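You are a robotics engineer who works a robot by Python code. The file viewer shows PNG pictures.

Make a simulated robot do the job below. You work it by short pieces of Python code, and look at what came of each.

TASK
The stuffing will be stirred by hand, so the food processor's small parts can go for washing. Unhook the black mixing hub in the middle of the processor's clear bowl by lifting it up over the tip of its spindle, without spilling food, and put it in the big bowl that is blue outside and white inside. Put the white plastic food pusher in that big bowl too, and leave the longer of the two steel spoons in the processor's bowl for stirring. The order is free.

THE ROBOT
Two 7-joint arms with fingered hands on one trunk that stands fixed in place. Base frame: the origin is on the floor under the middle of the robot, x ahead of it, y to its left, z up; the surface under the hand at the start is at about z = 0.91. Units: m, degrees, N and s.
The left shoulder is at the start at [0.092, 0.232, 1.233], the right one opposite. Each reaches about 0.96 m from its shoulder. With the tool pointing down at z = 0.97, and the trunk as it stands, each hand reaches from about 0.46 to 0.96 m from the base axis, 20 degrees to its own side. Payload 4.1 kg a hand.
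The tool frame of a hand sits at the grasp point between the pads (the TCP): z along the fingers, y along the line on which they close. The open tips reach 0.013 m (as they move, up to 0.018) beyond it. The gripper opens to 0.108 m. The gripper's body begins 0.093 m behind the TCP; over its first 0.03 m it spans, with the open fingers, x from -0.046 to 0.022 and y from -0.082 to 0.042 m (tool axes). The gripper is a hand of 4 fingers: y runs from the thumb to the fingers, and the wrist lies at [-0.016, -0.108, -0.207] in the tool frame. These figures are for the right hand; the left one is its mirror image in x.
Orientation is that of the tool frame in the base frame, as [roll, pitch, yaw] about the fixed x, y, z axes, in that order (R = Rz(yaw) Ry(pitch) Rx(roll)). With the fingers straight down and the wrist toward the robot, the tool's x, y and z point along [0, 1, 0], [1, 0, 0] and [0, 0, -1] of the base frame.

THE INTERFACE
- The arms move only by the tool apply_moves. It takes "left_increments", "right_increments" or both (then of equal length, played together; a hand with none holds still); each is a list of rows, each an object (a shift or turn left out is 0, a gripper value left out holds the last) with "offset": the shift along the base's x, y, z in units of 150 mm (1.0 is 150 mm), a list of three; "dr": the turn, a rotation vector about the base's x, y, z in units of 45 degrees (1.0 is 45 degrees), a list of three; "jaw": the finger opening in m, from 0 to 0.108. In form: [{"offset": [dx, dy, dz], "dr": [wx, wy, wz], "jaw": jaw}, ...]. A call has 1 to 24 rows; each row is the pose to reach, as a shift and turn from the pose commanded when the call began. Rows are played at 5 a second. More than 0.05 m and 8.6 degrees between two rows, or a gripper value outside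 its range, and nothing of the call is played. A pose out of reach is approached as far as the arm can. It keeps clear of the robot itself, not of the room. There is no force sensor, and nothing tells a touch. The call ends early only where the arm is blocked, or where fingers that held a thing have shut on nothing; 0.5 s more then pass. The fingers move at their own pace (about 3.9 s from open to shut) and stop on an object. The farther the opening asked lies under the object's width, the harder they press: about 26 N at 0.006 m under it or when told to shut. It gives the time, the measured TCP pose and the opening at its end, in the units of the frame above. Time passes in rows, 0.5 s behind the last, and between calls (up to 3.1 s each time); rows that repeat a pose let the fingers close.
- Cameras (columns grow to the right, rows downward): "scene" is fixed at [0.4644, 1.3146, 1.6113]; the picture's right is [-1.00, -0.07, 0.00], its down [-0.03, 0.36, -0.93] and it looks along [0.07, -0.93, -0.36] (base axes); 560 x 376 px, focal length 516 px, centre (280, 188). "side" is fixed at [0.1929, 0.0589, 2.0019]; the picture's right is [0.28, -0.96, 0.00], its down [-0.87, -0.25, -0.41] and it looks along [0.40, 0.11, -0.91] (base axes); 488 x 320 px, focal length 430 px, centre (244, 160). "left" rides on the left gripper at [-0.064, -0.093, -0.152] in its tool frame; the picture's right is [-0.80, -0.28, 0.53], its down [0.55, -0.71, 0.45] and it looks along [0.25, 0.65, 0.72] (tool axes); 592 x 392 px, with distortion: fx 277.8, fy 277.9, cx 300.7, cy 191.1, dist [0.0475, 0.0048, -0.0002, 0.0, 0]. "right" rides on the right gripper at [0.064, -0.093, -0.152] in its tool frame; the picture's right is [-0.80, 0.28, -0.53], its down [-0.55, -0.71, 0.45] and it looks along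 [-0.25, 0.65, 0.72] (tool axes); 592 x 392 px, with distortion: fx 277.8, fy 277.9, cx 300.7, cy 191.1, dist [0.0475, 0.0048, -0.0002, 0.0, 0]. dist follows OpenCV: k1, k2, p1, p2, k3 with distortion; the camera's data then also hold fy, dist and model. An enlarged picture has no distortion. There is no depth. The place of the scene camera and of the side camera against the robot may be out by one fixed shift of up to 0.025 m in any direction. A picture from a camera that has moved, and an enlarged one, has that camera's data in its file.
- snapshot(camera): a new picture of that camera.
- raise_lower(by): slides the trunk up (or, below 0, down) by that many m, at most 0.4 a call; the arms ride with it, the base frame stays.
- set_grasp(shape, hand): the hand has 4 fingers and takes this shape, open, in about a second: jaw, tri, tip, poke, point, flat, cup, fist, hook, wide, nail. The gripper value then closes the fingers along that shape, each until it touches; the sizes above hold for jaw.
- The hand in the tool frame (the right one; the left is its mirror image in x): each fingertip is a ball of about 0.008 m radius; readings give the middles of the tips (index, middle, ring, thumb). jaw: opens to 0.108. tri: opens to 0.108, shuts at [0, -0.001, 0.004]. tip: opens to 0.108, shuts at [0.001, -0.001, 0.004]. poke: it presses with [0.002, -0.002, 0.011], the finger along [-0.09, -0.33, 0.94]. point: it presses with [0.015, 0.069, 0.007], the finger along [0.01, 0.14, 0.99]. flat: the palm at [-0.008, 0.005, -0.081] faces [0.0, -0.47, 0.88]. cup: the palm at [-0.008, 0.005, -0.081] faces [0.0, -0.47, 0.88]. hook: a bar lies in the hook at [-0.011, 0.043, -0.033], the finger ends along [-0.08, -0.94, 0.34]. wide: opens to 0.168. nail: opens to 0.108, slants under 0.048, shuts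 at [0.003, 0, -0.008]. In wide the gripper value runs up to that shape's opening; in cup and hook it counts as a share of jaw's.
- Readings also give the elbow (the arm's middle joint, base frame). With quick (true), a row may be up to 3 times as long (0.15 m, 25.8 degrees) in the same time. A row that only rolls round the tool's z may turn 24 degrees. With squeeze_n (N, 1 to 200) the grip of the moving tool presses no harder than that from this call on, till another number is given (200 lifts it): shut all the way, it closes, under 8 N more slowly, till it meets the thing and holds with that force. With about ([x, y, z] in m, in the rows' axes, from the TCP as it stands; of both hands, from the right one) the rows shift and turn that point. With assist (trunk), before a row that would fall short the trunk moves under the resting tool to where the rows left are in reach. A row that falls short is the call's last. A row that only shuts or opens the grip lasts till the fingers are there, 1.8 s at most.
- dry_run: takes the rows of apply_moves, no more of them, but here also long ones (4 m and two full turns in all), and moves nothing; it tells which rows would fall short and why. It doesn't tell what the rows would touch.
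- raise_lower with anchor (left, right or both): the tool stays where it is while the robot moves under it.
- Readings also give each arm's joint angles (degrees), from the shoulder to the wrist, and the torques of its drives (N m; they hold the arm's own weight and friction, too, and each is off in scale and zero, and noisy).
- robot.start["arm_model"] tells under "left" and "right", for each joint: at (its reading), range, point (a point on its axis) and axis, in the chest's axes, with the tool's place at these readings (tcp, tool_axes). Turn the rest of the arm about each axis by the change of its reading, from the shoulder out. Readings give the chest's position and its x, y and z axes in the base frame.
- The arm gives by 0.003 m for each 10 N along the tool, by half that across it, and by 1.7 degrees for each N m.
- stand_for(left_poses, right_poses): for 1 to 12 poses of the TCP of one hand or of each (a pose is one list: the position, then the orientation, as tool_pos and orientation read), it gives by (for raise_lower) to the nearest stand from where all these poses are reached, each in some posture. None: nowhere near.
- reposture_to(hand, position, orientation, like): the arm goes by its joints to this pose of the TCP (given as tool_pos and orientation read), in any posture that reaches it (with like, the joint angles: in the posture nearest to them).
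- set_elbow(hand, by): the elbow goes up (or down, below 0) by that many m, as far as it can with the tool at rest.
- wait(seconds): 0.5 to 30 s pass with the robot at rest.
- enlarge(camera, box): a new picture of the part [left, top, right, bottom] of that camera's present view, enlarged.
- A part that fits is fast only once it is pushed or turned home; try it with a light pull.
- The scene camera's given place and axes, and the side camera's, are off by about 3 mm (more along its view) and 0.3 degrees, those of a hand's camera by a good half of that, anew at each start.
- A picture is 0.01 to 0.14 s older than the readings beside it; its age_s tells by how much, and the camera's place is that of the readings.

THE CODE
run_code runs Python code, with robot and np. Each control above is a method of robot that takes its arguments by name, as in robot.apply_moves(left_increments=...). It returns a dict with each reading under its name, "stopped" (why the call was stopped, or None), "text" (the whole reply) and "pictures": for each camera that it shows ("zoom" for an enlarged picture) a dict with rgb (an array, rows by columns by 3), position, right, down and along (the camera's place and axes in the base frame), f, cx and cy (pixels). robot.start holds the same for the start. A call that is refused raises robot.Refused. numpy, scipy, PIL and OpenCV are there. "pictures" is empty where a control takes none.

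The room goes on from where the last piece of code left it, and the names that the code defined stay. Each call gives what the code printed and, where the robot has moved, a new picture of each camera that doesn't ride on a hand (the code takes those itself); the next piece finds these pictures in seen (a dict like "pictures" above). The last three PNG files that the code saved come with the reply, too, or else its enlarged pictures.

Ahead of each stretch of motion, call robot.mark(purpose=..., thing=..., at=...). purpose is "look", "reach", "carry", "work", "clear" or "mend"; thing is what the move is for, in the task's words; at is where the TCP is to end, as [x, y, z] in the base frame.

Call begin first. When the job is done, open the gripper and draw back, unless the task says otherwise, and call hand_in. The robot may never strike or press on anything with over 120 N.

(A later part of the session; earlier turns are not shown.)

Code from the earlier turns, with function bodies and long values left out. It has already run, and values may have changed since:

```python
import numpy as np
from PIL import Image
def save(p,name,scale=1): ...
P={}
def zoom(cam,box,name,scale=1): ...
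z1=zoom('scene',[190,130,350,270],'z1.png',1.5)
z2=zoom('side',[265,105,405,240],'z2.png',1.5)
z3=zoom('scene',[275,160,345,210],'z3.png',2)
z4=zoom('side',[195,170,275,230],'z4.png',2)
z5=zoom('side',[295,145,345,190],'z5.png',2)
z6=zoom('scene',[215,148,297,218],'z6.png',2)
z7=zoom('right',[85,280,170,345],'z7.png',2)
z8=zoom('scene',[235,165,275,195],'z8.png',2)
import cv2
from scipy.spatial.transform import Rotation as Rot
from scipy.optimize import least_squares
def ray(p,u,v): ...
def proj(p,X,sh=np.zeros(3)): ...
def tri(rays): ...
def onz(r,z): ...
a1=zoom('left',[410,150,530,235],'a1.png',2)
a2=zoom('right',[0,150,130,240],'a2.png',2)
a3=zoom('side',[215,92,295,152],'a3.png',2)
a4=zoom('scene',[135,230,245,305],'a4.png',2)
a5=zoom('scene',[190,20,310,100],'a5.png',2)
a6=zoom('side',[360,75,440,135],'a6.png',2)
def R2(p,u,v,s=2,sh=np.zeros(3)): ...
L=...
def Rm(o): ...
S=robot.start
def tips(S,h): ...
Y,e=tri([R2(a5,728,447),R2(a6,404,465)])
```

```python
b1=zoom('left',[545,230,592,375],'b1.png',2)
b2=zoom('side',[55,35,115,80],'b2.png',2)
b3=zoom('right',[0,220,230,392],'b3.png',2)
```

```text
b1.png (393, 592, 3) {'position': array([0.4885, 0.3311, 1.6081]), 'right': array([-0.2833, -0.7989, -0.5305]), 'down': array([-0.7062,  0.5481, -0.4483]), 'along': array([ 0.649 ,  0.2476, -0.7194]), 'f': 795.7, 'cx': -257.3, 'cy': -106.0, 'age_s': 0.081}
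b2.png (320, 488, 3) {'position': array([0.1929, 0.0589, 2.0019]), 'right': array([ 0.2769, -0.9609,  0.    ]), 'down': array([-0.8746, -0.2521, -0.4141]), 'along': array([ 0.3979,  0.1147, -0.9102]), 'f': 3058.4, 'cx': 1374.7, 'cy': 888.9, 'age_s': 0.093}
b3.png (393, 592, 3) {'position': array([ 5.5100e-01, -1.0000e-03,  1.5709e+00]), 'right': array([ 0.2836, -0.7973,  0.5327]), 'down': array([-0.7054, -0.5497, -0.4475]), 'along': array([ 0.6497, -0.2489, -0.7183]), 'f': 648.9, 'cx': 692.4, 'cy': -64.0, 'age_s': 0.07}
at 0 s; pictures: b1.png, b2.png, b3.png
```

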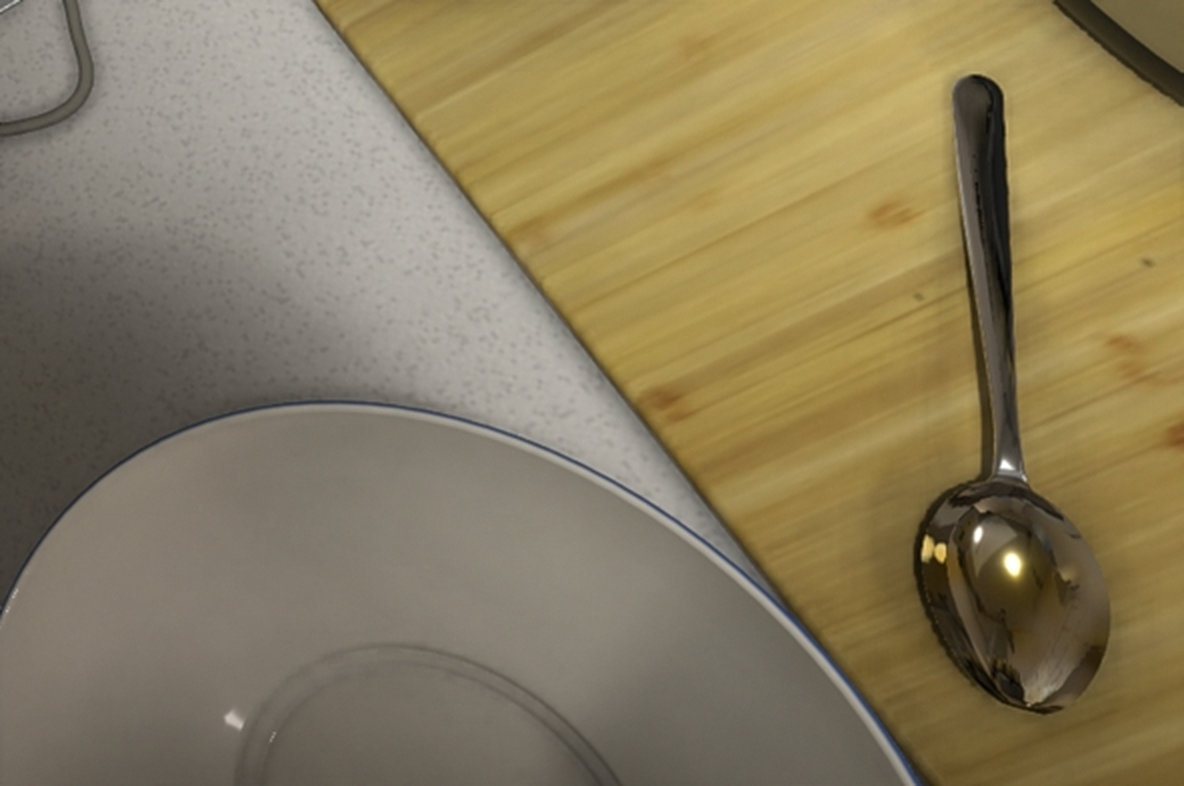

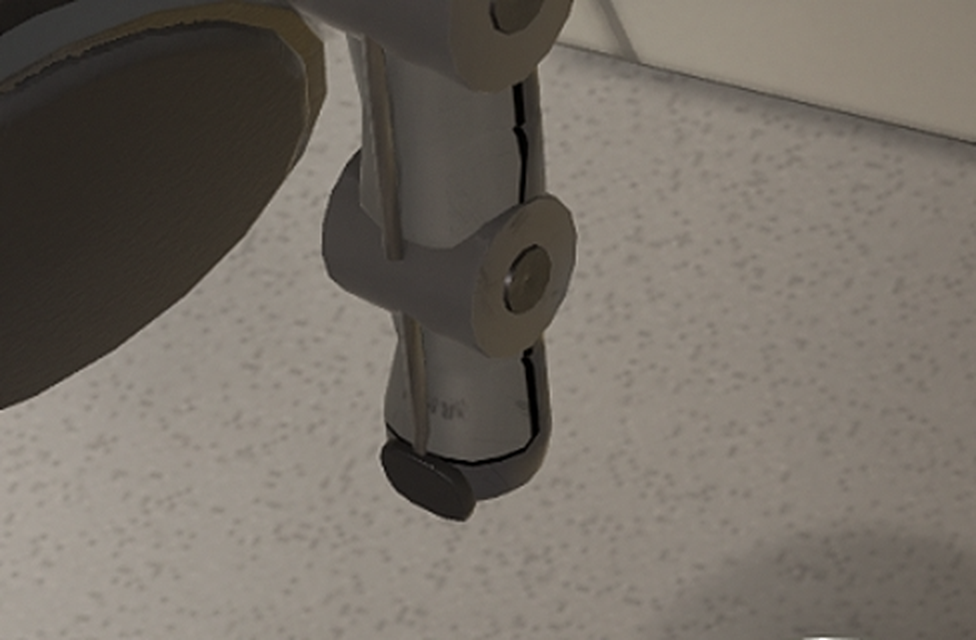

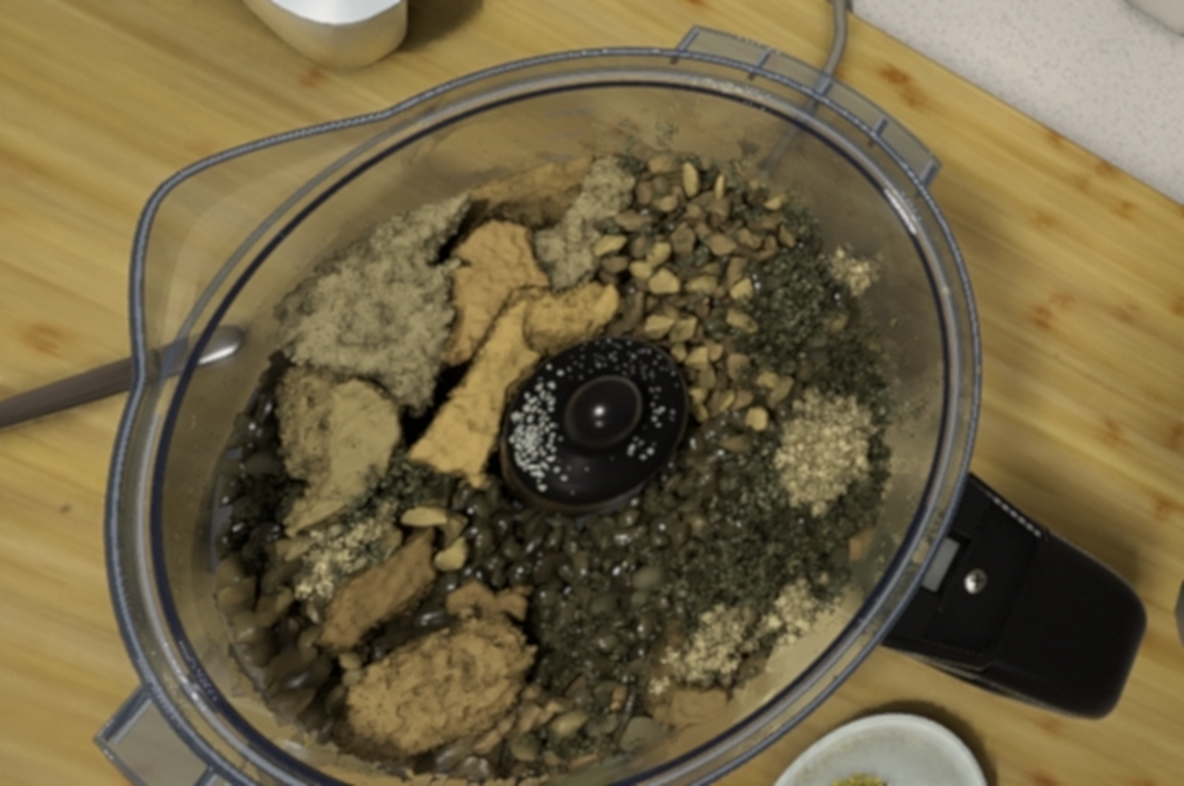

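```python
for p in [z1,z3,z6,z8,a4,a5,P['scene']]: p['cam']='scene'
for p in [z2,z4,z5,a3,a6,b2,P['side']]: p['cam']='side'
for p in [a1,b1,P['left']]: p['cam']='left'
for p in [a2,b3,z7,P['right']]: p['cam']='right'
L.update({'d1':[(b1,1147,262),(b3,66,509),(z4,704,350)],'d2':[(b1,918,296),(z4,511,231)],
'k4':[(b1,890,214),(z4,578,156),(b3,40,338)],'k5':[(b3,902,85),(a4,505,76)],
'knob':[(z7,612,350),(z5,493,247),(z8,549,270)],'screw':[(b3,976,580),(z2,501*4/3,241*4/3)],
'tl':[(a5,845,592),(b2,466,418)],'tr':[(a5,728,447),(a6,404,462)],'send':[(b1,975,76),(z4,796,115),(b3,246,338)]})
L.pop('c',None)
known={'tl':tips(S,'left')[3],'tr':tips(S,'right')[3]}
cams=['scene','side','left','right']
def corr(p,c):
    q=dict(p); M=np.stack([p['right'],p['down'],p['along']],1)
    M2=M@Rot.from_rotvec(c[3:]).as_matrix()
    q['position']=np.array(p['position'])+M@c[:3]; q['right'],q['down'],q['along']=M2.T
    return q
keys=list(L)
X0=np.array([tri([R2(*q) for q in L[k]])[0] for k in keys])
def res(x):
    C=dict(zip(cams,x[:24].reshape(4,6))); X=x[24:].reshape(-1,3); r=[]
    for k,Xk in zip(keys,X):
        for p,u,v in L[k]:
            o,d=ray(corr(p,C[p['cam']]),u/2,v/2); r+=list(np.cross(Xk-o,d)/0.0008)
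        if k in known: r+=list((Xk-known[k])/0.001)
    bz=[X[keys.index(k)][2] for k in ['k1','k2','k3','k4','k5','d1','d2']]
    r+=list((bz-np.mean(bz))/0.0005)
    for c in cams:
        s=(0.012,0.005) if c in cams[:2] else (0.0015,0.0025)
        r+=list(C[c][:3]/s[0])+list(C[c][3:]/s[1])
    return np.array(r)
sol=least_squares(res,np.r_[np.zeros(24),X0.ravel()])
C=dict(zip(cams,sol.x[:24].reshape(4,6))); print(sol.cost)
for c in cams: print(c,C[c].round(4))
XX=dict(zip(keys,sol.x[24:].reshape(-1,3)))
for k in keys: print(k,XX[k].round(4))
def RC(p,u,v,s=2): return ray(corr(p,C[p['cam']]),u/s,v/s)
def PC(p,X,s=2): return proj(corr(p,C[p['cam']]),X)*s
def zoom(cam,box,name,scale=2):
    r=robot.enlarge(camera=cam,box=[int(b) for b in box]); p=r['pictures']['zoom']; p['cam']=cam; save(p,name,scale); return p
def snap(cam,name=None,scale=2):
    p=robot.snapshot(camera=cam)['pictures'][cam]; p['cam']=cam
    if name: save(p,name,scale)
    return p
# spoons
A=onz(RC(z4,796,115),0.93);B=onz(RC(z4,160,535),0.94);print('spoon1',A,B,np.linalg.norm(A-B))
A=onz(RC(z3,276,345),0.925);B=onz(RC(z3,822,405),0.912);print('spoon2',A,B,np.linalg.norm(A-B))
print('tip',tri([RC(z4,160,535),RC(b1,1045,712)]),'neck',tri([RC(z4,378,378),RC(b1,1008,472)]))
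```

```text
8.018571911811538
scene [0.0042 0.0007 0.0021 0.0036 0.0063 0.    ]
side [ 0.0053  0.0015  0.0094  0.0024  0.0017 -0.0013]
left [ 0.0003  0.0002 -0.0003 -0.0007  0.0013 -0.    ]
right [-0.0004  0.0011 -0.0004 -0.      0.0003  0.0004]
k1 [0.8116 0.249  0.9279]
k2 [0.8443 0.1671 0.9279]
k3 [0.7092 0.1676 0.9277]
pt [0.7394 0.1948 1.0249]
d1 [0.5564 0.1255 0.9278]
d2 [0.5728 0.1796 0.9278]
k4 [0.5963 0.1691 0.9279]
k5 [ 0.8282 -0.0289  0.9279]
knob [ 6.1580e-01 -4.0000e-04  1.1363e+00]
screw [ 0.615  -0.1117  1.1514]
tl [0.5195 0.4018 1.4552]
tr [ 0.5827 -0.0736  1.4156]
send [0.6211 0.1199 0.9288]
spoon1 [0.62131709 0.11971642 0.93      ] [0.47180926 0.23624476 0.94      ] 0.18981950736907943
spoon2 [ 0.53740128 -0.51670036  0.925     ] [ 0.40002852 -0.51830063  0.912     ] 0.13799578517667122
tip (array([0.47003318, 0.23483788, 0.94738424]), [0.0002, 0.0002]) neck (array([0.522495  , 0.1981212 , 0.94202195]), [0.0005, 0.0005])
at 0 s; pictures: none, as the robot has not moved
```

```python
def fitcirc(obs,x0):
    def f(x): return [np.linalg.norm(onz(RC(*q),x[2])[:2]-x[:2])-x[3] for q in obs]
    s=least_squares(f,x0); return s.x.round(4),np.abs(s.fun).max().round(4)
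rim=[(b3,108,500),(b3,122,620),(b3,500,68),(b3,620,49),(b3,800,90),(b3,975,330),(b3,960,500),(b3,880,640),(b3,720,768),(z6,165,215),(z6,917,205),(z6,540,89),(z6,300,122),(z6,780,115),(z6,800,295),(z6,250,290)]
print('rim',fitcirc(rim,[.616,0,1.16,.08]))
rim2=[(b3,160,520),(b3,220,315),(b3,400,148),(b3,620,85),(b3,850,160),(b3,945,370),(b3,880,600),(b3,700,750),(z6,540,135),(z6,300,165),(z6,780,165)]
print('rim inner',fitcirc(rim2,[.616,0,1.16,.08]))
hub=[(z7,342,430),(z7,450,230),(z7,630,165),(z7,822,320),(z7,740,515),(z7,520,604),(z5,333,300),(z5,475,158),(z5,620,290),(z5,480,430),(z8,755,425)]
print('hub',fitcirc(hub,[.616,0,1.12,.02]))
K=XX['knob']
for nm,(u,v) in {'top':(549,197),'l':(474,280),'r':(624,280),'l2':(468,335),'r2':(631,335)}.items():
    o,d=RC(z8,u,v); X=o+d*(K[1]-o[1])/d[1]; print(nm,X.round(4))
print('speck',tri([RC(z7,442,560),RC(z5,442,394)]),tri([RC(z7,727,464),RC(z5,585,318)]),tri([RC(z7,676,462),RC(z5,556,320)]),tri([RC(z7,460,243),RC(z5,369,217)]))
print('food',tri([RC(z7,625,27),RC(z5,402,86)]),tri([RC(z7,97,478),RC(z5,221,385)]),tri([RC(z7,1003,376),RC(z5,732,266)]),tri([RC(z7,138,636),RC(z5,273,486)]),tri([RC(z7,437,210),RC(z5,339,213)]),tri([RC(b3,825,450),RC(z5,875,300)]),tri([RC(b3,648,577),RC(z5,650,546)]))
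c1=zoom('side',[80,132,200,245],'c1.png');c2=zoom('scene',[225,262,365,365],'c2.png');c3=zoom('scene',[238,252,288,282],'c3.png')
```

```text
rim (array([ 6.1580e-01, -2.0000e-04,  1.1619e+00,  9.4100e-02]), np.float64(0.0016))
rim inner (array([ 6.1660e-01, -9.0000e-04,  1.1511e+00,  8.8000e-02]), np.float64(0.0018))
hub (array([ 6.1620e-01, -3.0000e-04,  1.1175e+00,  2.2500e-02]), np.float64(0.0012))
top [ 6.1500e-01 -4.0000e-04  1.1448e+00]
l [ 6.233e-01 -4.000e-04  1.135e+00]
r [ 6.0700e-01 -4.0000e-04  1.1355e+00]
l2 [ 6.2410e-01 -4.0000e-04  1.1287e+00]
r2 [ 6.0630e-01 -4.0000e-04  1.1291e+00]
speck (array([0.59609386, 0.00139675, 1.12064714]), [0.0003, 0.0003]) (array([ 0.61417496, -0.0172591 ,  1.12205128]), [0.0002, 0.0002]) (array([ 0.612237  , -0.01279548,  1.1228375 ]), [0.0003, 0.0003]) (array([0.6222187 , 0.01867617, 1.12111705]), [0.0002, 0.0002])
food (array([0.64917838, 0.01835622, 1.11499484]), [0.0003, 0.0003]) (array([0.59130582, 0.03418201, 1.11327784]), [0.0, 0.0]) (array([ 0.63533199, -0.03861835,  1.10982214]), [0.0004, 0.0004]) (array([0.58151302, 0.02227114, 1.10274136]), [0.0, 0.0]) (array([0.62534076, 0.02303801, 1.11339692]), [0.0002, 0.0002]) (array([ 0.63539313, -0.06148308,  1.11061458]), [0.0002, 0.0002]) (array([ 0.58919382, -0.03667605,  1.10009023]), [0.0002, 0.0002])
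at 0 s; pictures: c1.png, c2.png, c3.png
```

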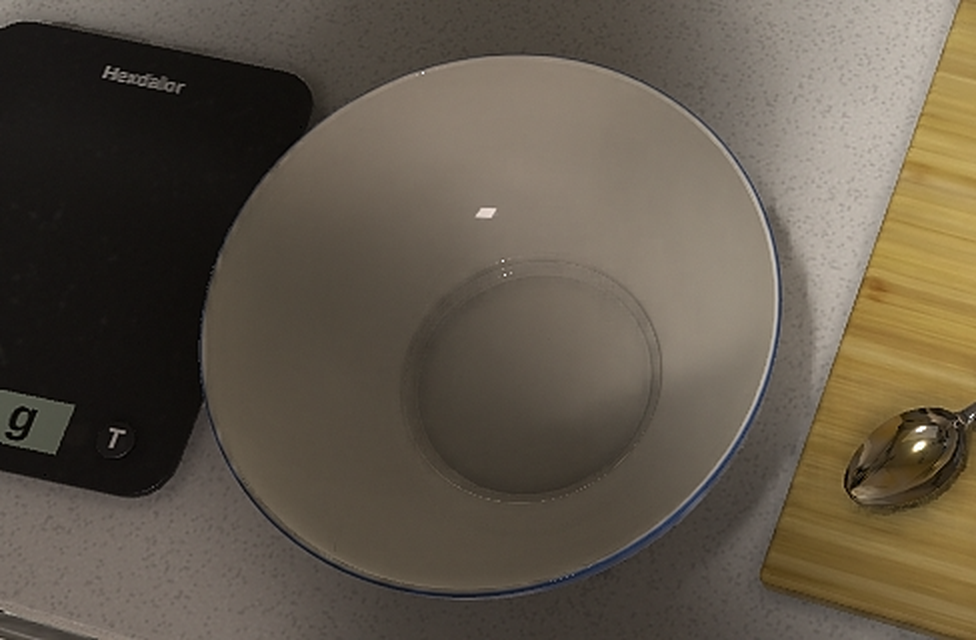

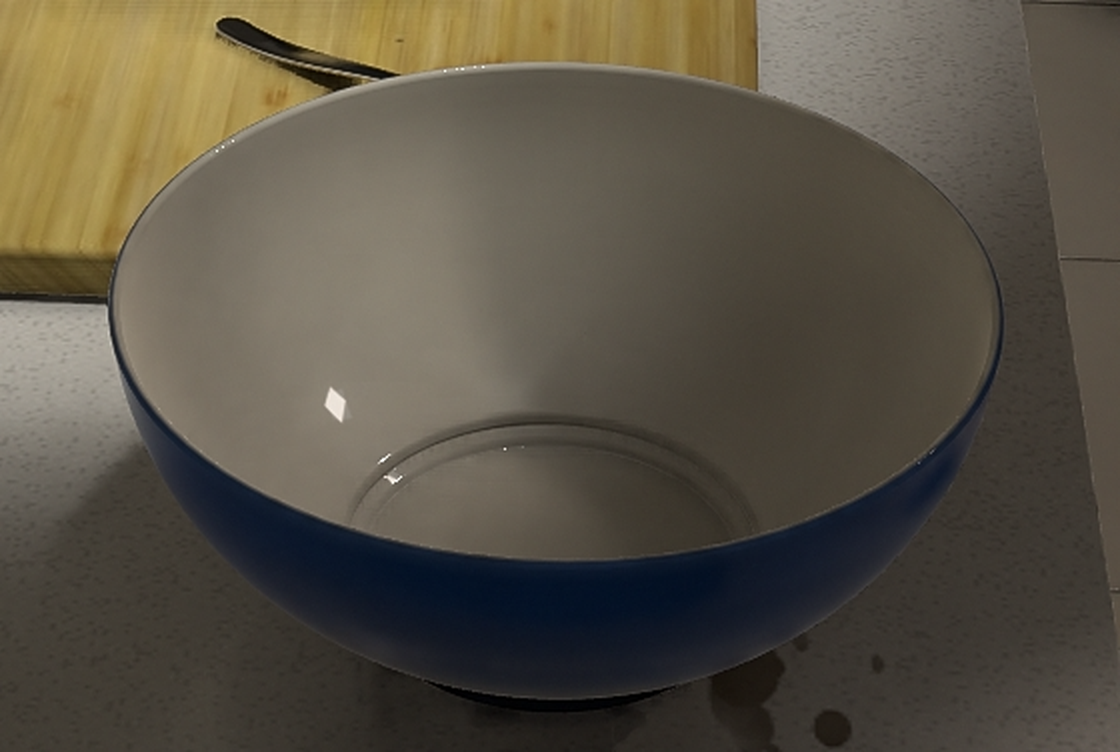

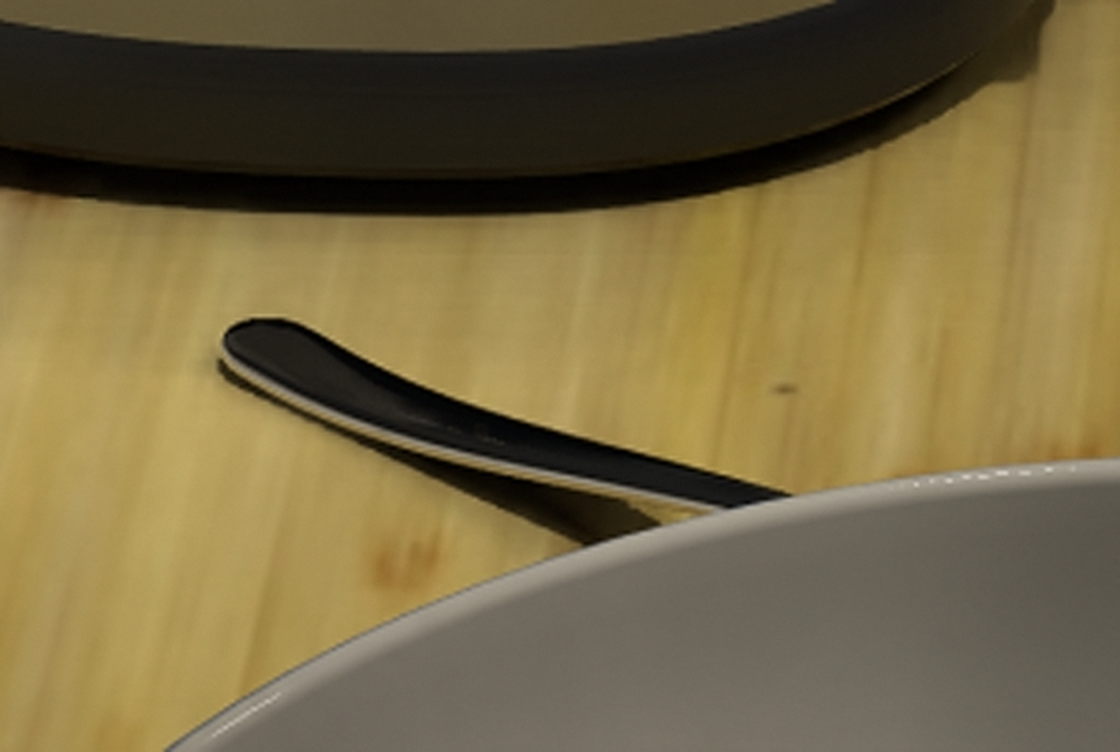

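```python
bb=[(c1,200,350),(c1,520,55),(c1,780,300),(c1,450,597),(c1,300,135),(c1,700,118),(c1,270,520),(c2,109,310),(c2,1002,325),(c2,550,62),(c2,560,562),(b1,320,402),(b1,700,535)]
print('big rim',fitcirc(bb,[.5,.4,1.02,.12]))
bf=[(c1,418,395),(c1,535,276),(c1,650,375),(c1,530,495),(c2,545,446),(c2,378,515),(c2,728,525)]
print('big floor',fitcirc(bf,[.5,.4,.92,.05]))
bf=[(c1,405,395),(c1,535,260),(c1,661,375),(c1,530,503),(c2,545,424),(c2,354,520),(c2,750,525),(b1,385,645),(b1,240,760),(b1,610,770)]
print('big floor2',fitcirc(bf,[.5,.4,.92,.05]))
# pusher
for nm,pts in {'a1':[(a1,525,467),(a1,844,380),(a1,680,391),(a1,690,454)],'a2':[(a2,398,259),(a2,634,488),(a2,550,342),(a2,482,402)],'a3':[(a3,321,231),(a3,535,345)]}.items():
    Q=np.array([onz(RC(*q),1.025) for q in pts]); d=Q[0]-Q[1]; print(nm,Q.round(4),np.linalg.norm(d),np.degrees(np.arctan2(d[1],d[0])))
    if len(Q)>2: print(abs(np.cross(d/np.linalg.norm(d),Q[2]-Q[3])[2]))
E=onz(RC(a4,560,195),1.025);print(E)
o,d=RC(a4,562,281);print('tab base',o+d*(E[1]+0.002-o[1])/d[1])
for z in [1.0,1.003]:
  for pts in [[(a1,440,535),(a1,962,415),(a1,680,360),(a1,730,588)],[(a2,290,270),(a2,745,600),(a2,620,305),(a2,420,550)]]:
    print(z,np.array([onz(RC(*q),z) for q in pts]).round(4))
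# spoon profile
s0=XX['send'].copy(); s1=np.array([0.4700,0.2348,0.9474]); sn=np.array([0.5225,0.1981,0.942])
for pts in [[(z4,790,115),(z4,740,160),(z4,660,208),(z4,580,252),(z4,500,297),(z4,430,341),(z4,378,378)]]:
    cl=[(b1,976,78),(b1,980,140),(b1,985,210),(b1,992,290),(b1,999,360),(b1,1004,420),(b1,1008,472)]
    cl=np.array([[q[1],q[2]] for q in cl],float); tt=np.linspace(0,6,300); cc=np.stack([np.interp(tt,range(7),cl[:,i]) for i in range(2)],1)
    for q in pts:
        r=[tri([RC(*q),RC(b1,*c)]) for c in cc]; i=np.argmin([sum(x[1]) for x in r]); print(r[i][0].round(4),r[i][1],cc[i].round())
ax=(sn-s0);ax[2]=0;ax/=np.linalg.norm(ax);nn=np.array([-ax[1],ax[0],0]);print(ax,np.degrees(np.arctan2(ax[1],ax[0])))
for u,v in [(245,325),(300,362),(400,408),(500,440),(600,466),(740,495)]:
    o,d=RC(c3,u,v);X=o+d*((s0-o)@nn)/(d@nn);print(X.round(4),((X-s0)@ax).round(4))
for (a,b),z in [(((752,115),(785,152)),.932),(((650,186),(676,224)),.934),(((570,238),(590,270)),.937),(((490,288),(505,311)),.94),(((425,332),(438,352)),.942)]:
    A=onz(RC(z4,*a),z);B=onz(RC(z4,*b),z);print('w',((A-s0)@ax).round(4),((A-s0)@nn).round(4),((B-s0)@nn).round(4))
# processor base
print('base',fitcirc([(z1,233*4/3,470*4/3),(z1,360*4/3,514*4/3),(c3,450,178),(c3,900,95),(c3,0,146),(b1,1057,5),(b1,1180,100),(z4,897,290),(z4,950,450)],[.616,0,.935,.09]))
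for u,v in [(550,712),(550,690),(550,640)]:
    o,d=RC(z6,u,v);print([ (o+d*(y-o[1])/d[1]).round(3) for y in (0.07,0.08)])
```

```text
big rim (array([0.4901, 0.4006, 1.0081, 0.1248]), np.float64(0.0012))
big floor (array([0.4898, 0.4005, 0.9152, 0.0541]), np.float64(0.001))
big floor2 (array([0.4904, 0.4007, 0.9191, 0.0596]), np.float64(0.0014))
a1 [[0.7482 0.2244 1.025 ]
 [0.7302 0.1666 1.025 ]
 [0.7457 0.1909 1.025 ]
 [0.7326 0.1982 1.025 ]] 0.06055921786824397 72.64922429191641
0.014687751386459
a2 [[0.7472 0.2237 1.025 ]
 [0.7309 0.1661 1.025 ]
 [0.7473 0.1954 1.025 ]
 [0.7315 0.1951 1.025 ]] 0.05987142750267727 74.16464291987413
0.015067808506648201
a3 [[0.7473 0.2239 1.025 ]
 [0.7311 0.1654 1.025 ]] 0.06072157337272376 74.58169531515605
[0.74770717 0.22371202 1.025     ]
tab base [0.74811809 0.22571202 1.00276612]
1.0 [[0.7554 0.2432 1.    ]
 [0.7215 0.1484 1.    ]
 [0.763  0.1804 1.    ]
 [0.7132 0.2053 1.    ]]
1.0 [[0.7445 0.2445 1.    ]
 [0.7303 0.1445 1.    ]
 [0.7696 0.2011 1.    ]
 [0.7106 0.1913 1.    ]]
1.003 [[0.7541 0.2436 1.003 ]
 [0.7203 0.1493 1.003 ]
 [0.7617 0.1811 1.003 ]
 [0.712  0.2059 1.003 ]]
1.003 [[0.7435 0.2432 1.003 ]
 [0.7294 0.1438 1.003 ]
 [0.7684 0.2    1.003 ]
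 [0.7098 0.1903 1.003 ]]
[0.6203 0.1212 0.931 ] [0.0002, 0.0002] [976.  78.]
[0.6076 0.1303 0.9254] [0.0, 0.0] [979. 129.]
[0.5885 0.1457 0.9287] [0.0001, 0.0001] [984. 201.]
[0.5698 0.1609 0.9346] [0.0, 0.0] [990. 272.]
[0.5513 0.1758 0.9403] [0.0, 0.0] [998. 345.]
[0.5351 0.1885 0.9427] [0.0001, 0.0001] [1003.  414.]
[0.5228 0.1979 0.9421] [0.0, 0.0] [1008.  469.]
[-0.78353958  0.62134187  0.        ] 141.5858086410722
[0.6196 0.1211 0.9303] 0.0019
[0.6125 0.1268 0.9289] 0.0111
[0.5995 0.137  0.9292] 0.0276
[0.5868 0.1471 0.9313] 0.0438
[0.5742 0.1571 0.9341] 0.0599
[0.557  0.1708 0.939 ] 0.0819
w 0.0092 -0.0057 0.007
w 0.0414 -0.0045 0.0073
w 0.066 -0.004 0.0056
w 0.09 -0.0038 0.0031
w 0.1096 -0.0031 0.0029
base (array([ 0.6141, -0.0072,  0.9327,  0.0965]), np.float64(0.0036))
[array([0.607, 0.07 , 1.054]), array([0.606, 0.08 , 1.058])]
[array([0.607, 0.07 , 1.06 ]), array([0.606, 0.08 , 1.064])]
[array([0.607, 0.07 , 1.073]), array([0.606, 0.08 , 1.077])]
at 0 s; pictures: none, as the robot has not moved
```

```python
R0=np.array([[0,1,0],[1,0,0],[0,0,-1.]])
def RT(psi,ty=0,tx=0): return Rot.from_euler('z',psi,degrees=True).as_matrix()@R0@Rot.from_euler('y',ty,degrees=True).as_matrix()@Rot.from_euler('x',tx,degrees=True).as_matrix()
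def eul(R): return list(Rot.from_matrix(R).as_euler('xyz',degrees=True))
cmd={h:(np.array(S[h+'_tool_pos'],float),Rm(S[h+'_orientation'])) for h in ['left','right']}
def rows(h,poses):
    p0,Ra=cmd[h];out=[]
    for q in poses:
        r={'offset':[float(v) for v in (np.array(q[0])-p0)/0.15],'dr':[float(v) for v in np.degrees(Rot.from_matrix(q[1]@Ra.T).as_rotvec())/45]}
        if len(q)>2 and q[2] is not None: r['jaw']=float(q[2])
        out.append(r)
    return out
def dry(h,poses):
    r=robot.dry_run(**{h+'_increments':rows(h,poses)}); print(r['text']); return r
r=dry('right',[([.616,0,1.2],RT(20)),([.616,0,1.137],RT(20)),([.616,0,1.28],RT(20)),([.55,.18,1.26],RT(40)),([.49,.36,1.13],RT(55)),([.47,.39,1.0],RT(55))])
print(r.keys())
r=dry('left',[([.74,.195,1.1],RT(-16)),([.74,.195,1.015],RT(-16)),([.70,.24,1.14],RT(-16)),([.51,.40,1.13],RT(-30)),([.51,.40,1.0],RT(-30)),([.51,.39,1.08],RT(-40)),([.54,.2,1.05],RT(-128)),([.545,.18,.94],RT(-128))])
print(robot.stand_for(left_poses=[[.545,.18,.94]+eul(RT(-128.4))])['text'])
print(robot.stand_for(right_poses=[[.545,.18,.94]+eul(RT(51.6,-15))])['text'])
```

```text
every row is in reach
right fingertips at the last pose, as now bent (base frame): [[0.497, 0.444, 0.997], [0.513, 0.434, 0.997], [0.528, 0.424, 1.001], [0.44, 0.335, 0.999]]
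dict_keys(['stopped', 'text', 'every row is in reach', 'right fingertips at the last pose, as now bent (base frame)', 'pictures'])
every row is in reach
left fingertips at the last pose, as now bent (base frame): [[0.498, 0.136, 0.937], [0.513, 0.125, 0.937], [0.527, 0.113, 0.941], [0.586, 0.223, 0.939]]
by: 0.0
by: 0.0
at 0 s; pictures: scene, side
```

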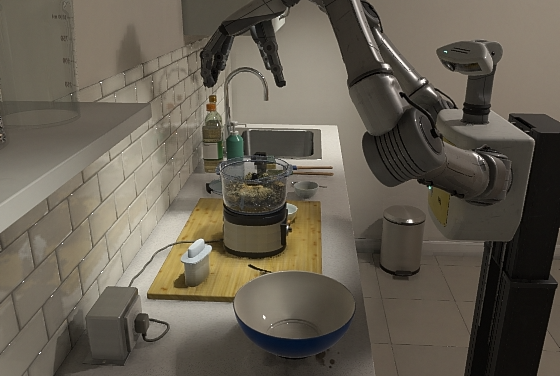

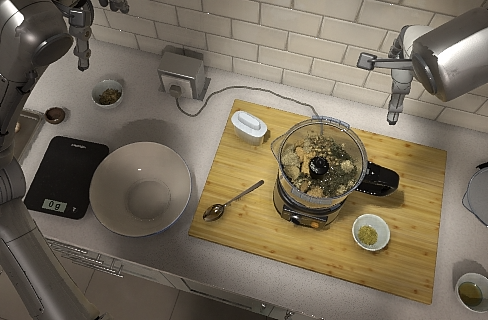

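```python
from scipy.interpolate import PchipInterpolator
from scipy.spatial.transform import Slerp
def path(h,wps,n=None,jaw=None,vmax=0.036,wmax=7.0,j0=None):
    p0,Ra=cmd[h]
    Ps=np.array([p0]+[w[0] for w in wps],float); Rs=Rot.from_matrix([Ra]+[w[1] for w in wps])
    dl=np.linalg.norm(np.diff(Ps,axis=0),axis=1); da=np.degrees((Rs[1:]*Rs[:-1].inv()).magnitude())
    s=np.r_[0,np.cumsum(np.maximum(np.maximum(dl/vmax,da/wmax),1e-3))]
    f=PchipInterpolator(s,Ps); g=Slerp(s,Rs)
    m=n or max(3,int(np.ceil(s[-1]*1.1)))
    while True:
        t=np.arange(1,m+1)/m; a=0.3
        u=np.where(t<a,t*t/(2*a),np.where(t>1-a,1-a-(1-t)**2/(2*a),t-a/2))/(1-a)
        ss=np.clip(np.r_[0,u]*s[-1],0,s[-1]); pp=f(ss); rr=g(ss)
        st=np.linalg.norm(np.diff(pp,axis=0),axis=1).max(); sa=np.degrees((rr[1:]*rr[:-1].inv()).magnitude()).max()
        if n or (st<=vmax*1.15 and sa<=wmax*1.15): break
        m+=1
    out=[]
    for i in range(1,m+1):
        j=jaw
        if jaw is not None and j0 is not None: j=j0+(jaw-j0)*i/m
        out.append((pp[i],rr[i].as_matrix(),j))
    return out
last=None
def show(r,hs):
    print('t',r['time_s'],'stopped',r['stopped'])
    for h in hs:
        print(h,r[h+'_tool_pos'],r[h+'_orientation'],'w',r[h+'_width'],'\n tips',r[h+'_fingertips'],'\n q',r[h+'_joint angles'],'\n tau',r[h+'_joint torques'],'elbow',r[h+'_elbow'])
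def play(left=None,right=None,**kw):
    global last
    a={}
    if left: a['left_increments']=rows('left',left)
    if right: a['right_increments']=rows('right',right)
    r=robot.apply_moves(**a,**kw); last=r
    hs=[h for h,p in (('left',left),('right',right)) if p]
    for h,p in (('left',left),('right',right)):
        if p:
            cmd[h]=(np.array(p[-1][0],float),p[-1][1]) if not r['stopped'] else (np.array(r[h+'_tool_pos']),Rm(r[h+'_orientation']))
    show(r,hs)
    if r['stopped']: print(r['text'])
    return r
robot.mark(purpose='reach',thing='black mixing hub',at=[0.616,0.0,1.137])
r=robot.set_grasp(shape='tri',hand='right');show(r,['right'])
pp=path('right',[([.617,-0.008,1.26],RT(18)),([.616,0,1.19],RT(20))],n=14,jaw=0.042)
r=play(right=pp)
d1=snap('right','d1.png');d2=zoom('scene',[200,110,320,205],'d2.png');d3=zoom('side',[265,105,385,215],'d3.png')
```

```text
t 0.9 stopped None
right [0.6421, -0.0659, 1.418] [-179.8, 0.1, 90.0] w 0.1054 
 tips [[0.0099, 0.0616, 0.0042], [-0.0095, 0.0626, 0.0041], [-0.028, -0.0079, -0.0575], [-0.0074, -0.0607, 0.0019]] 
 q [134.8, 49.5, -97.0, 64.8, -72.0, 81.9, -138.2] 
 tau [24.37, 3.42, 5.64, -4.83, 0.23, -0.64, 0.05] elbow [0.3278, -0.3251, 1.5247]
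t 4.8 stopped None
right [0.6142, -0.0007, 1.1921] [179.9, 0.0, 109.7] w 0.0413 
 tips [[0.0087, 0.028, 0.0038], [-0.0094, 0.0289, 0.0044], [-0.0266, -0.007, -0.0605], [-0.0023, -0.0287, 0.0031]] 
 q [120.9, 50.3, -97.8, 93.9, -83.9, 56.3, -128.3] 
 tau [26.31, 4.56, 7.4, -4.73, 0.39, -0.46, 0.0] elbow [0.3828, -0.3547, 1.4571]
at 5 s; pictures: scene, side, d1.png, d2.png, d3.png
```

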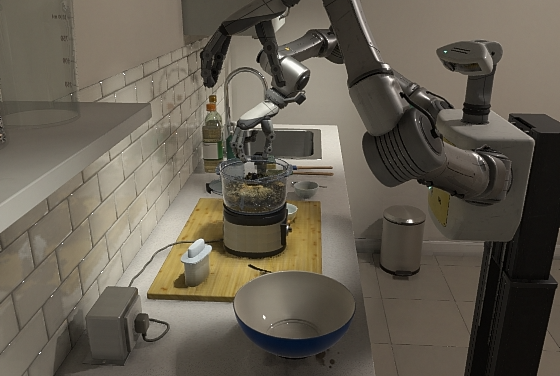

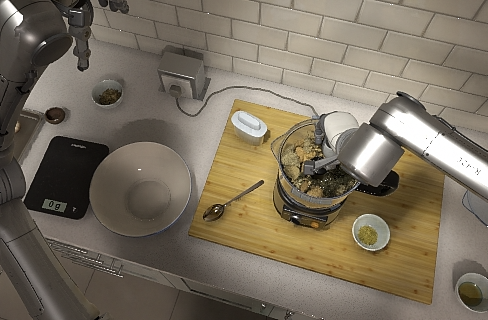

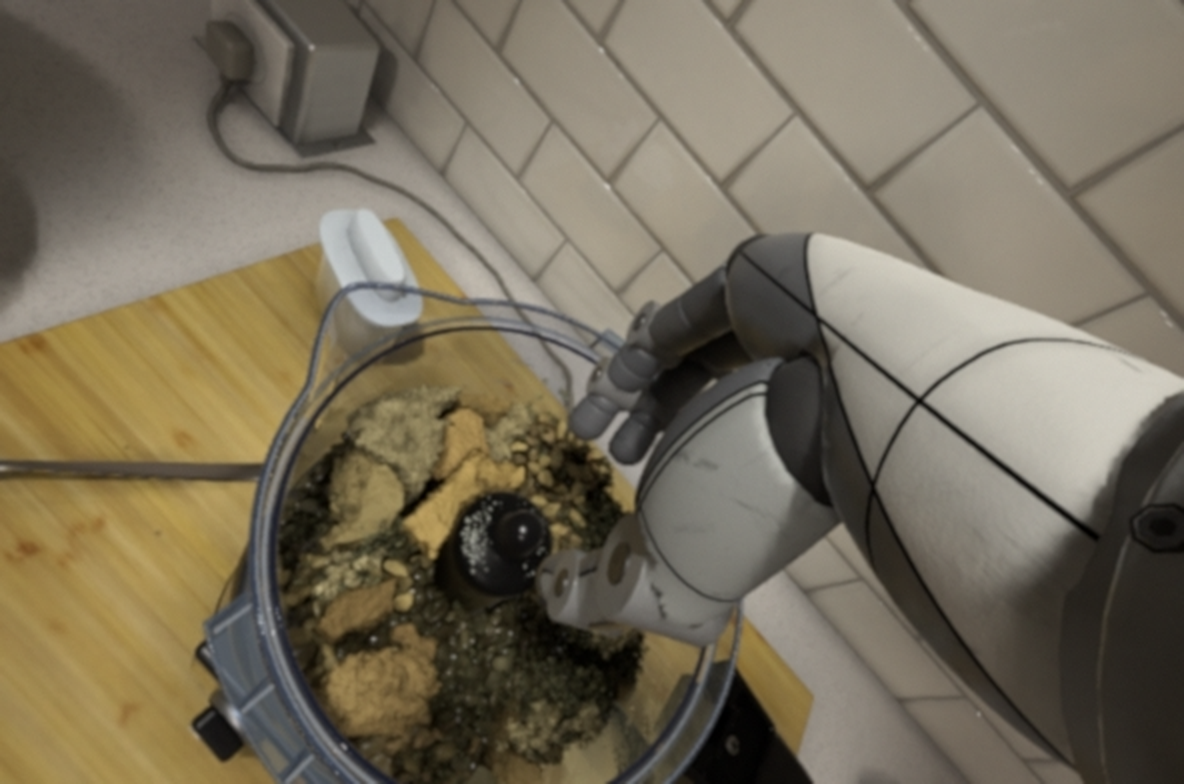

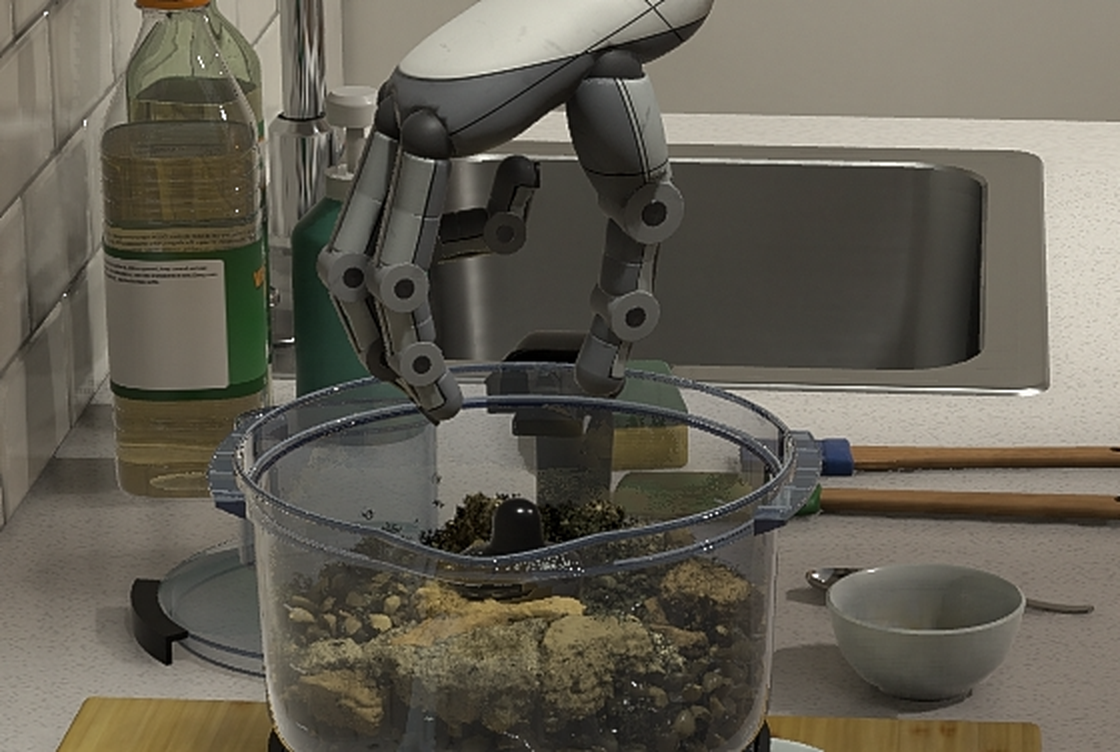

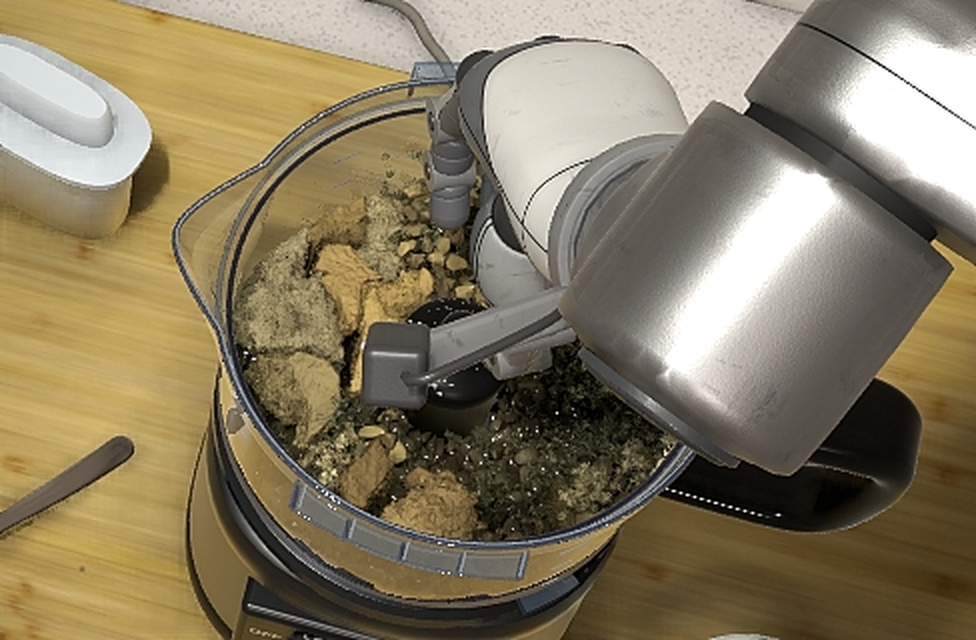

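```python
from PIL import ImageDraw
def overlay(p,pts,name,s=2,rad=None):
    im=Image.fromarray(np.asarray(p['rgb']).astype(np.uint8)); im=im.resize((im.width*s,im.height*s),Image.LANCZOS); dr=ImageDraw.Draw(im)
    for i,X in enumerate(pts):
        u,v=PC(p,X,s); dr.line([u-4,v,u+4,v],fill='red');dr.line([u,v-4,u,v+4],fill='red')
        if rad:
            rr=rad*p['f']*s/((np.array(X)-p['position'])@p['along']); dr.ellipse([u-rr,v-rr,u+rr,v+rr],outline='lime')
    im.save(name)
r=robot.snapshot(camera='right');print(r['text'])
T=tips(last,'right')
e1=zoom('right',[200,190,350,320],'e1.png');overlay(e1,[K,T[0],T[1],T[3]],'e1.png',rad=0.008)
e2=zoom('scene',[230,145,290,190],'e2.png');overlay(e2,[K,T[0],T[1],T[3]],'e2.png',rad=0.008)
def tcp_from_cam(h,p):
    M0=np.stack([P[h][k] for k in('right','down','along')],1);M=np.stack([p[k] for k in('right','down','along')],1)
    D=M@M0.T; return p['position']+D@(np.array(S[h+'_tool_pos'])-P[h]['position']),D@Rm(S[h+'_orientation'])
print(tcp_from_cam('right',e1))
```

```text
taken
(array([ 0.61353519, -0.00194621,  1.1904229 ]), array([[-0.33492087,  0.9423383 , -0.0024776 ],
       [ 0.94211204,  0.33486855, -0.00238118],
       [-0.00130681, -0.00300386, -0.99994883]]))
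at 5 s; pictures: e1.png, e2.png
```

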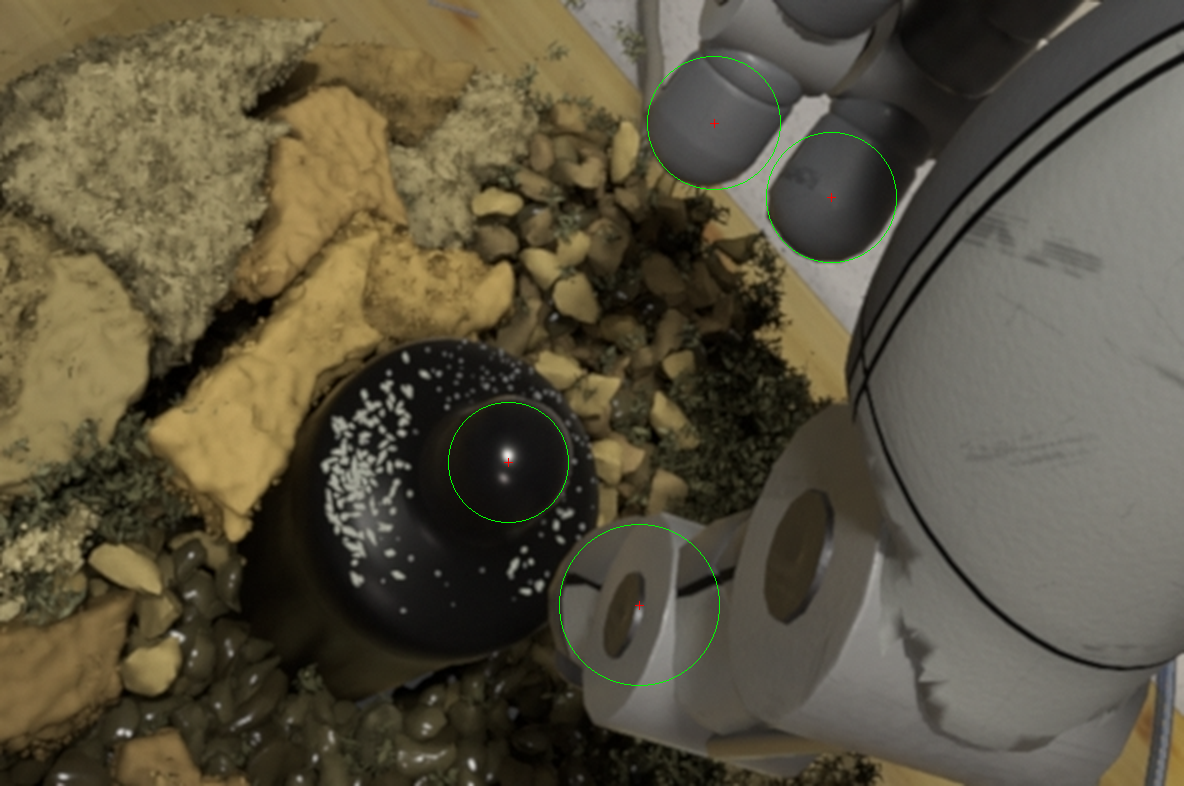

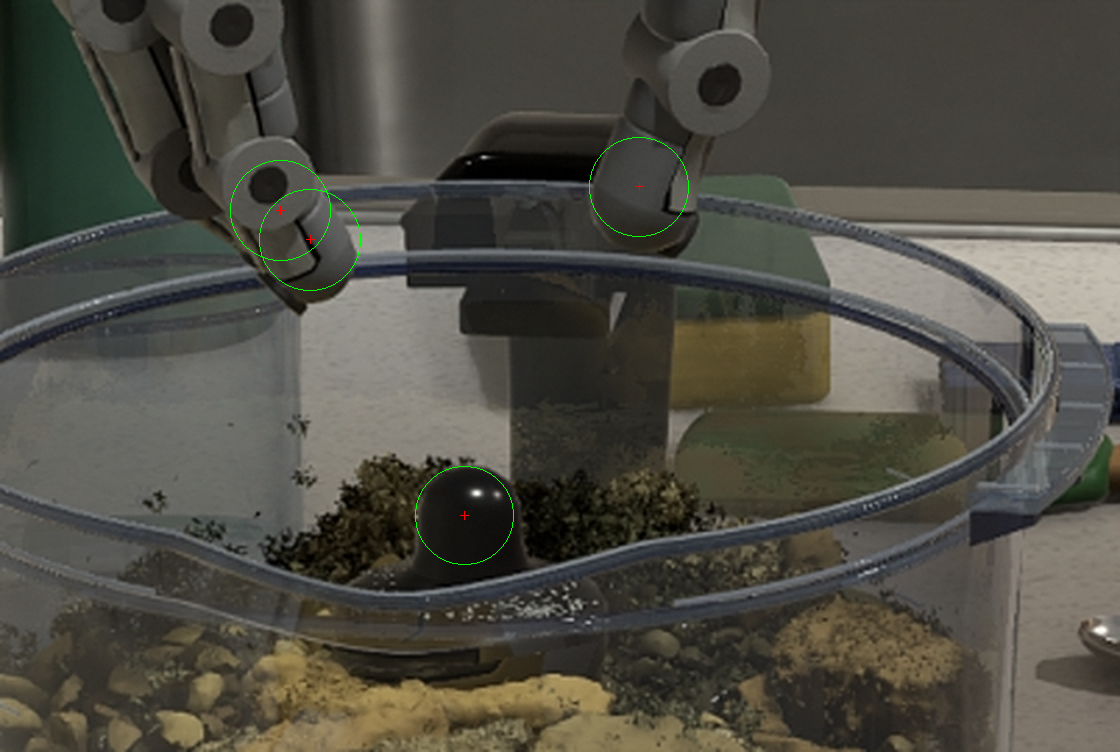

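```python
def sync(h):
    p=robot.snapshot(camera=h)['pictures'][h]; X,R=tcp_from_cam(h,p); cmd[h]=(X,Rot.from_matrix(R).as_matrix()); return X
sync('right')
r=play(right=path('right',[([.6146,-0.0008,1.1378],RT(20))],n=7,jaw=0.032))
T=tips(last,'right')
e1=zoom('right',[220,170,370,300],'e1.png');overlay(e1,[K,T[0],T[1],T[3]],'e1.png',rad=0.008)
e2=zoom('scene',[230,152,290,197],'e2.png');overlay(e2,[K,T[0],T[1],T[3]],'e2.png',rad=0.008)
print(tcp_from_cam('right',e1))
```

```text
t 6.6 stopped None
right [0.6158, -0.0003, 1.1379] [179.6, -0.2, 110.2] w 0.0322 
 tips [[0.0094, 0.025, 0.0053], [-0.0101, 0.0242, 0.0039], [-0.0269, -0.0079, -0.0599], [-0.0026, -0.0243, 0.0039]] 
 q [117.4, 49.0, -99.3, 97.0, -90.4, 52.2, -122.8] 
 tau [26.61, 5.02, 7.3, -3.26, 0.2, -0.53, 0.08] elbow [0.3947, -0.3508, 1.4373]
(array([ 0.61567291, -0.00204364,  1.13700958]), array([[-0.34484391,  0.93875201,  0.00224219],
       [ 0.93851834,  0.34489225,  0.00511806],
       [ 0.0040731 ,  0.00399544, -0.99999413]]))
at 7 s; pictures: scene, side, e1.png, e2.png
```

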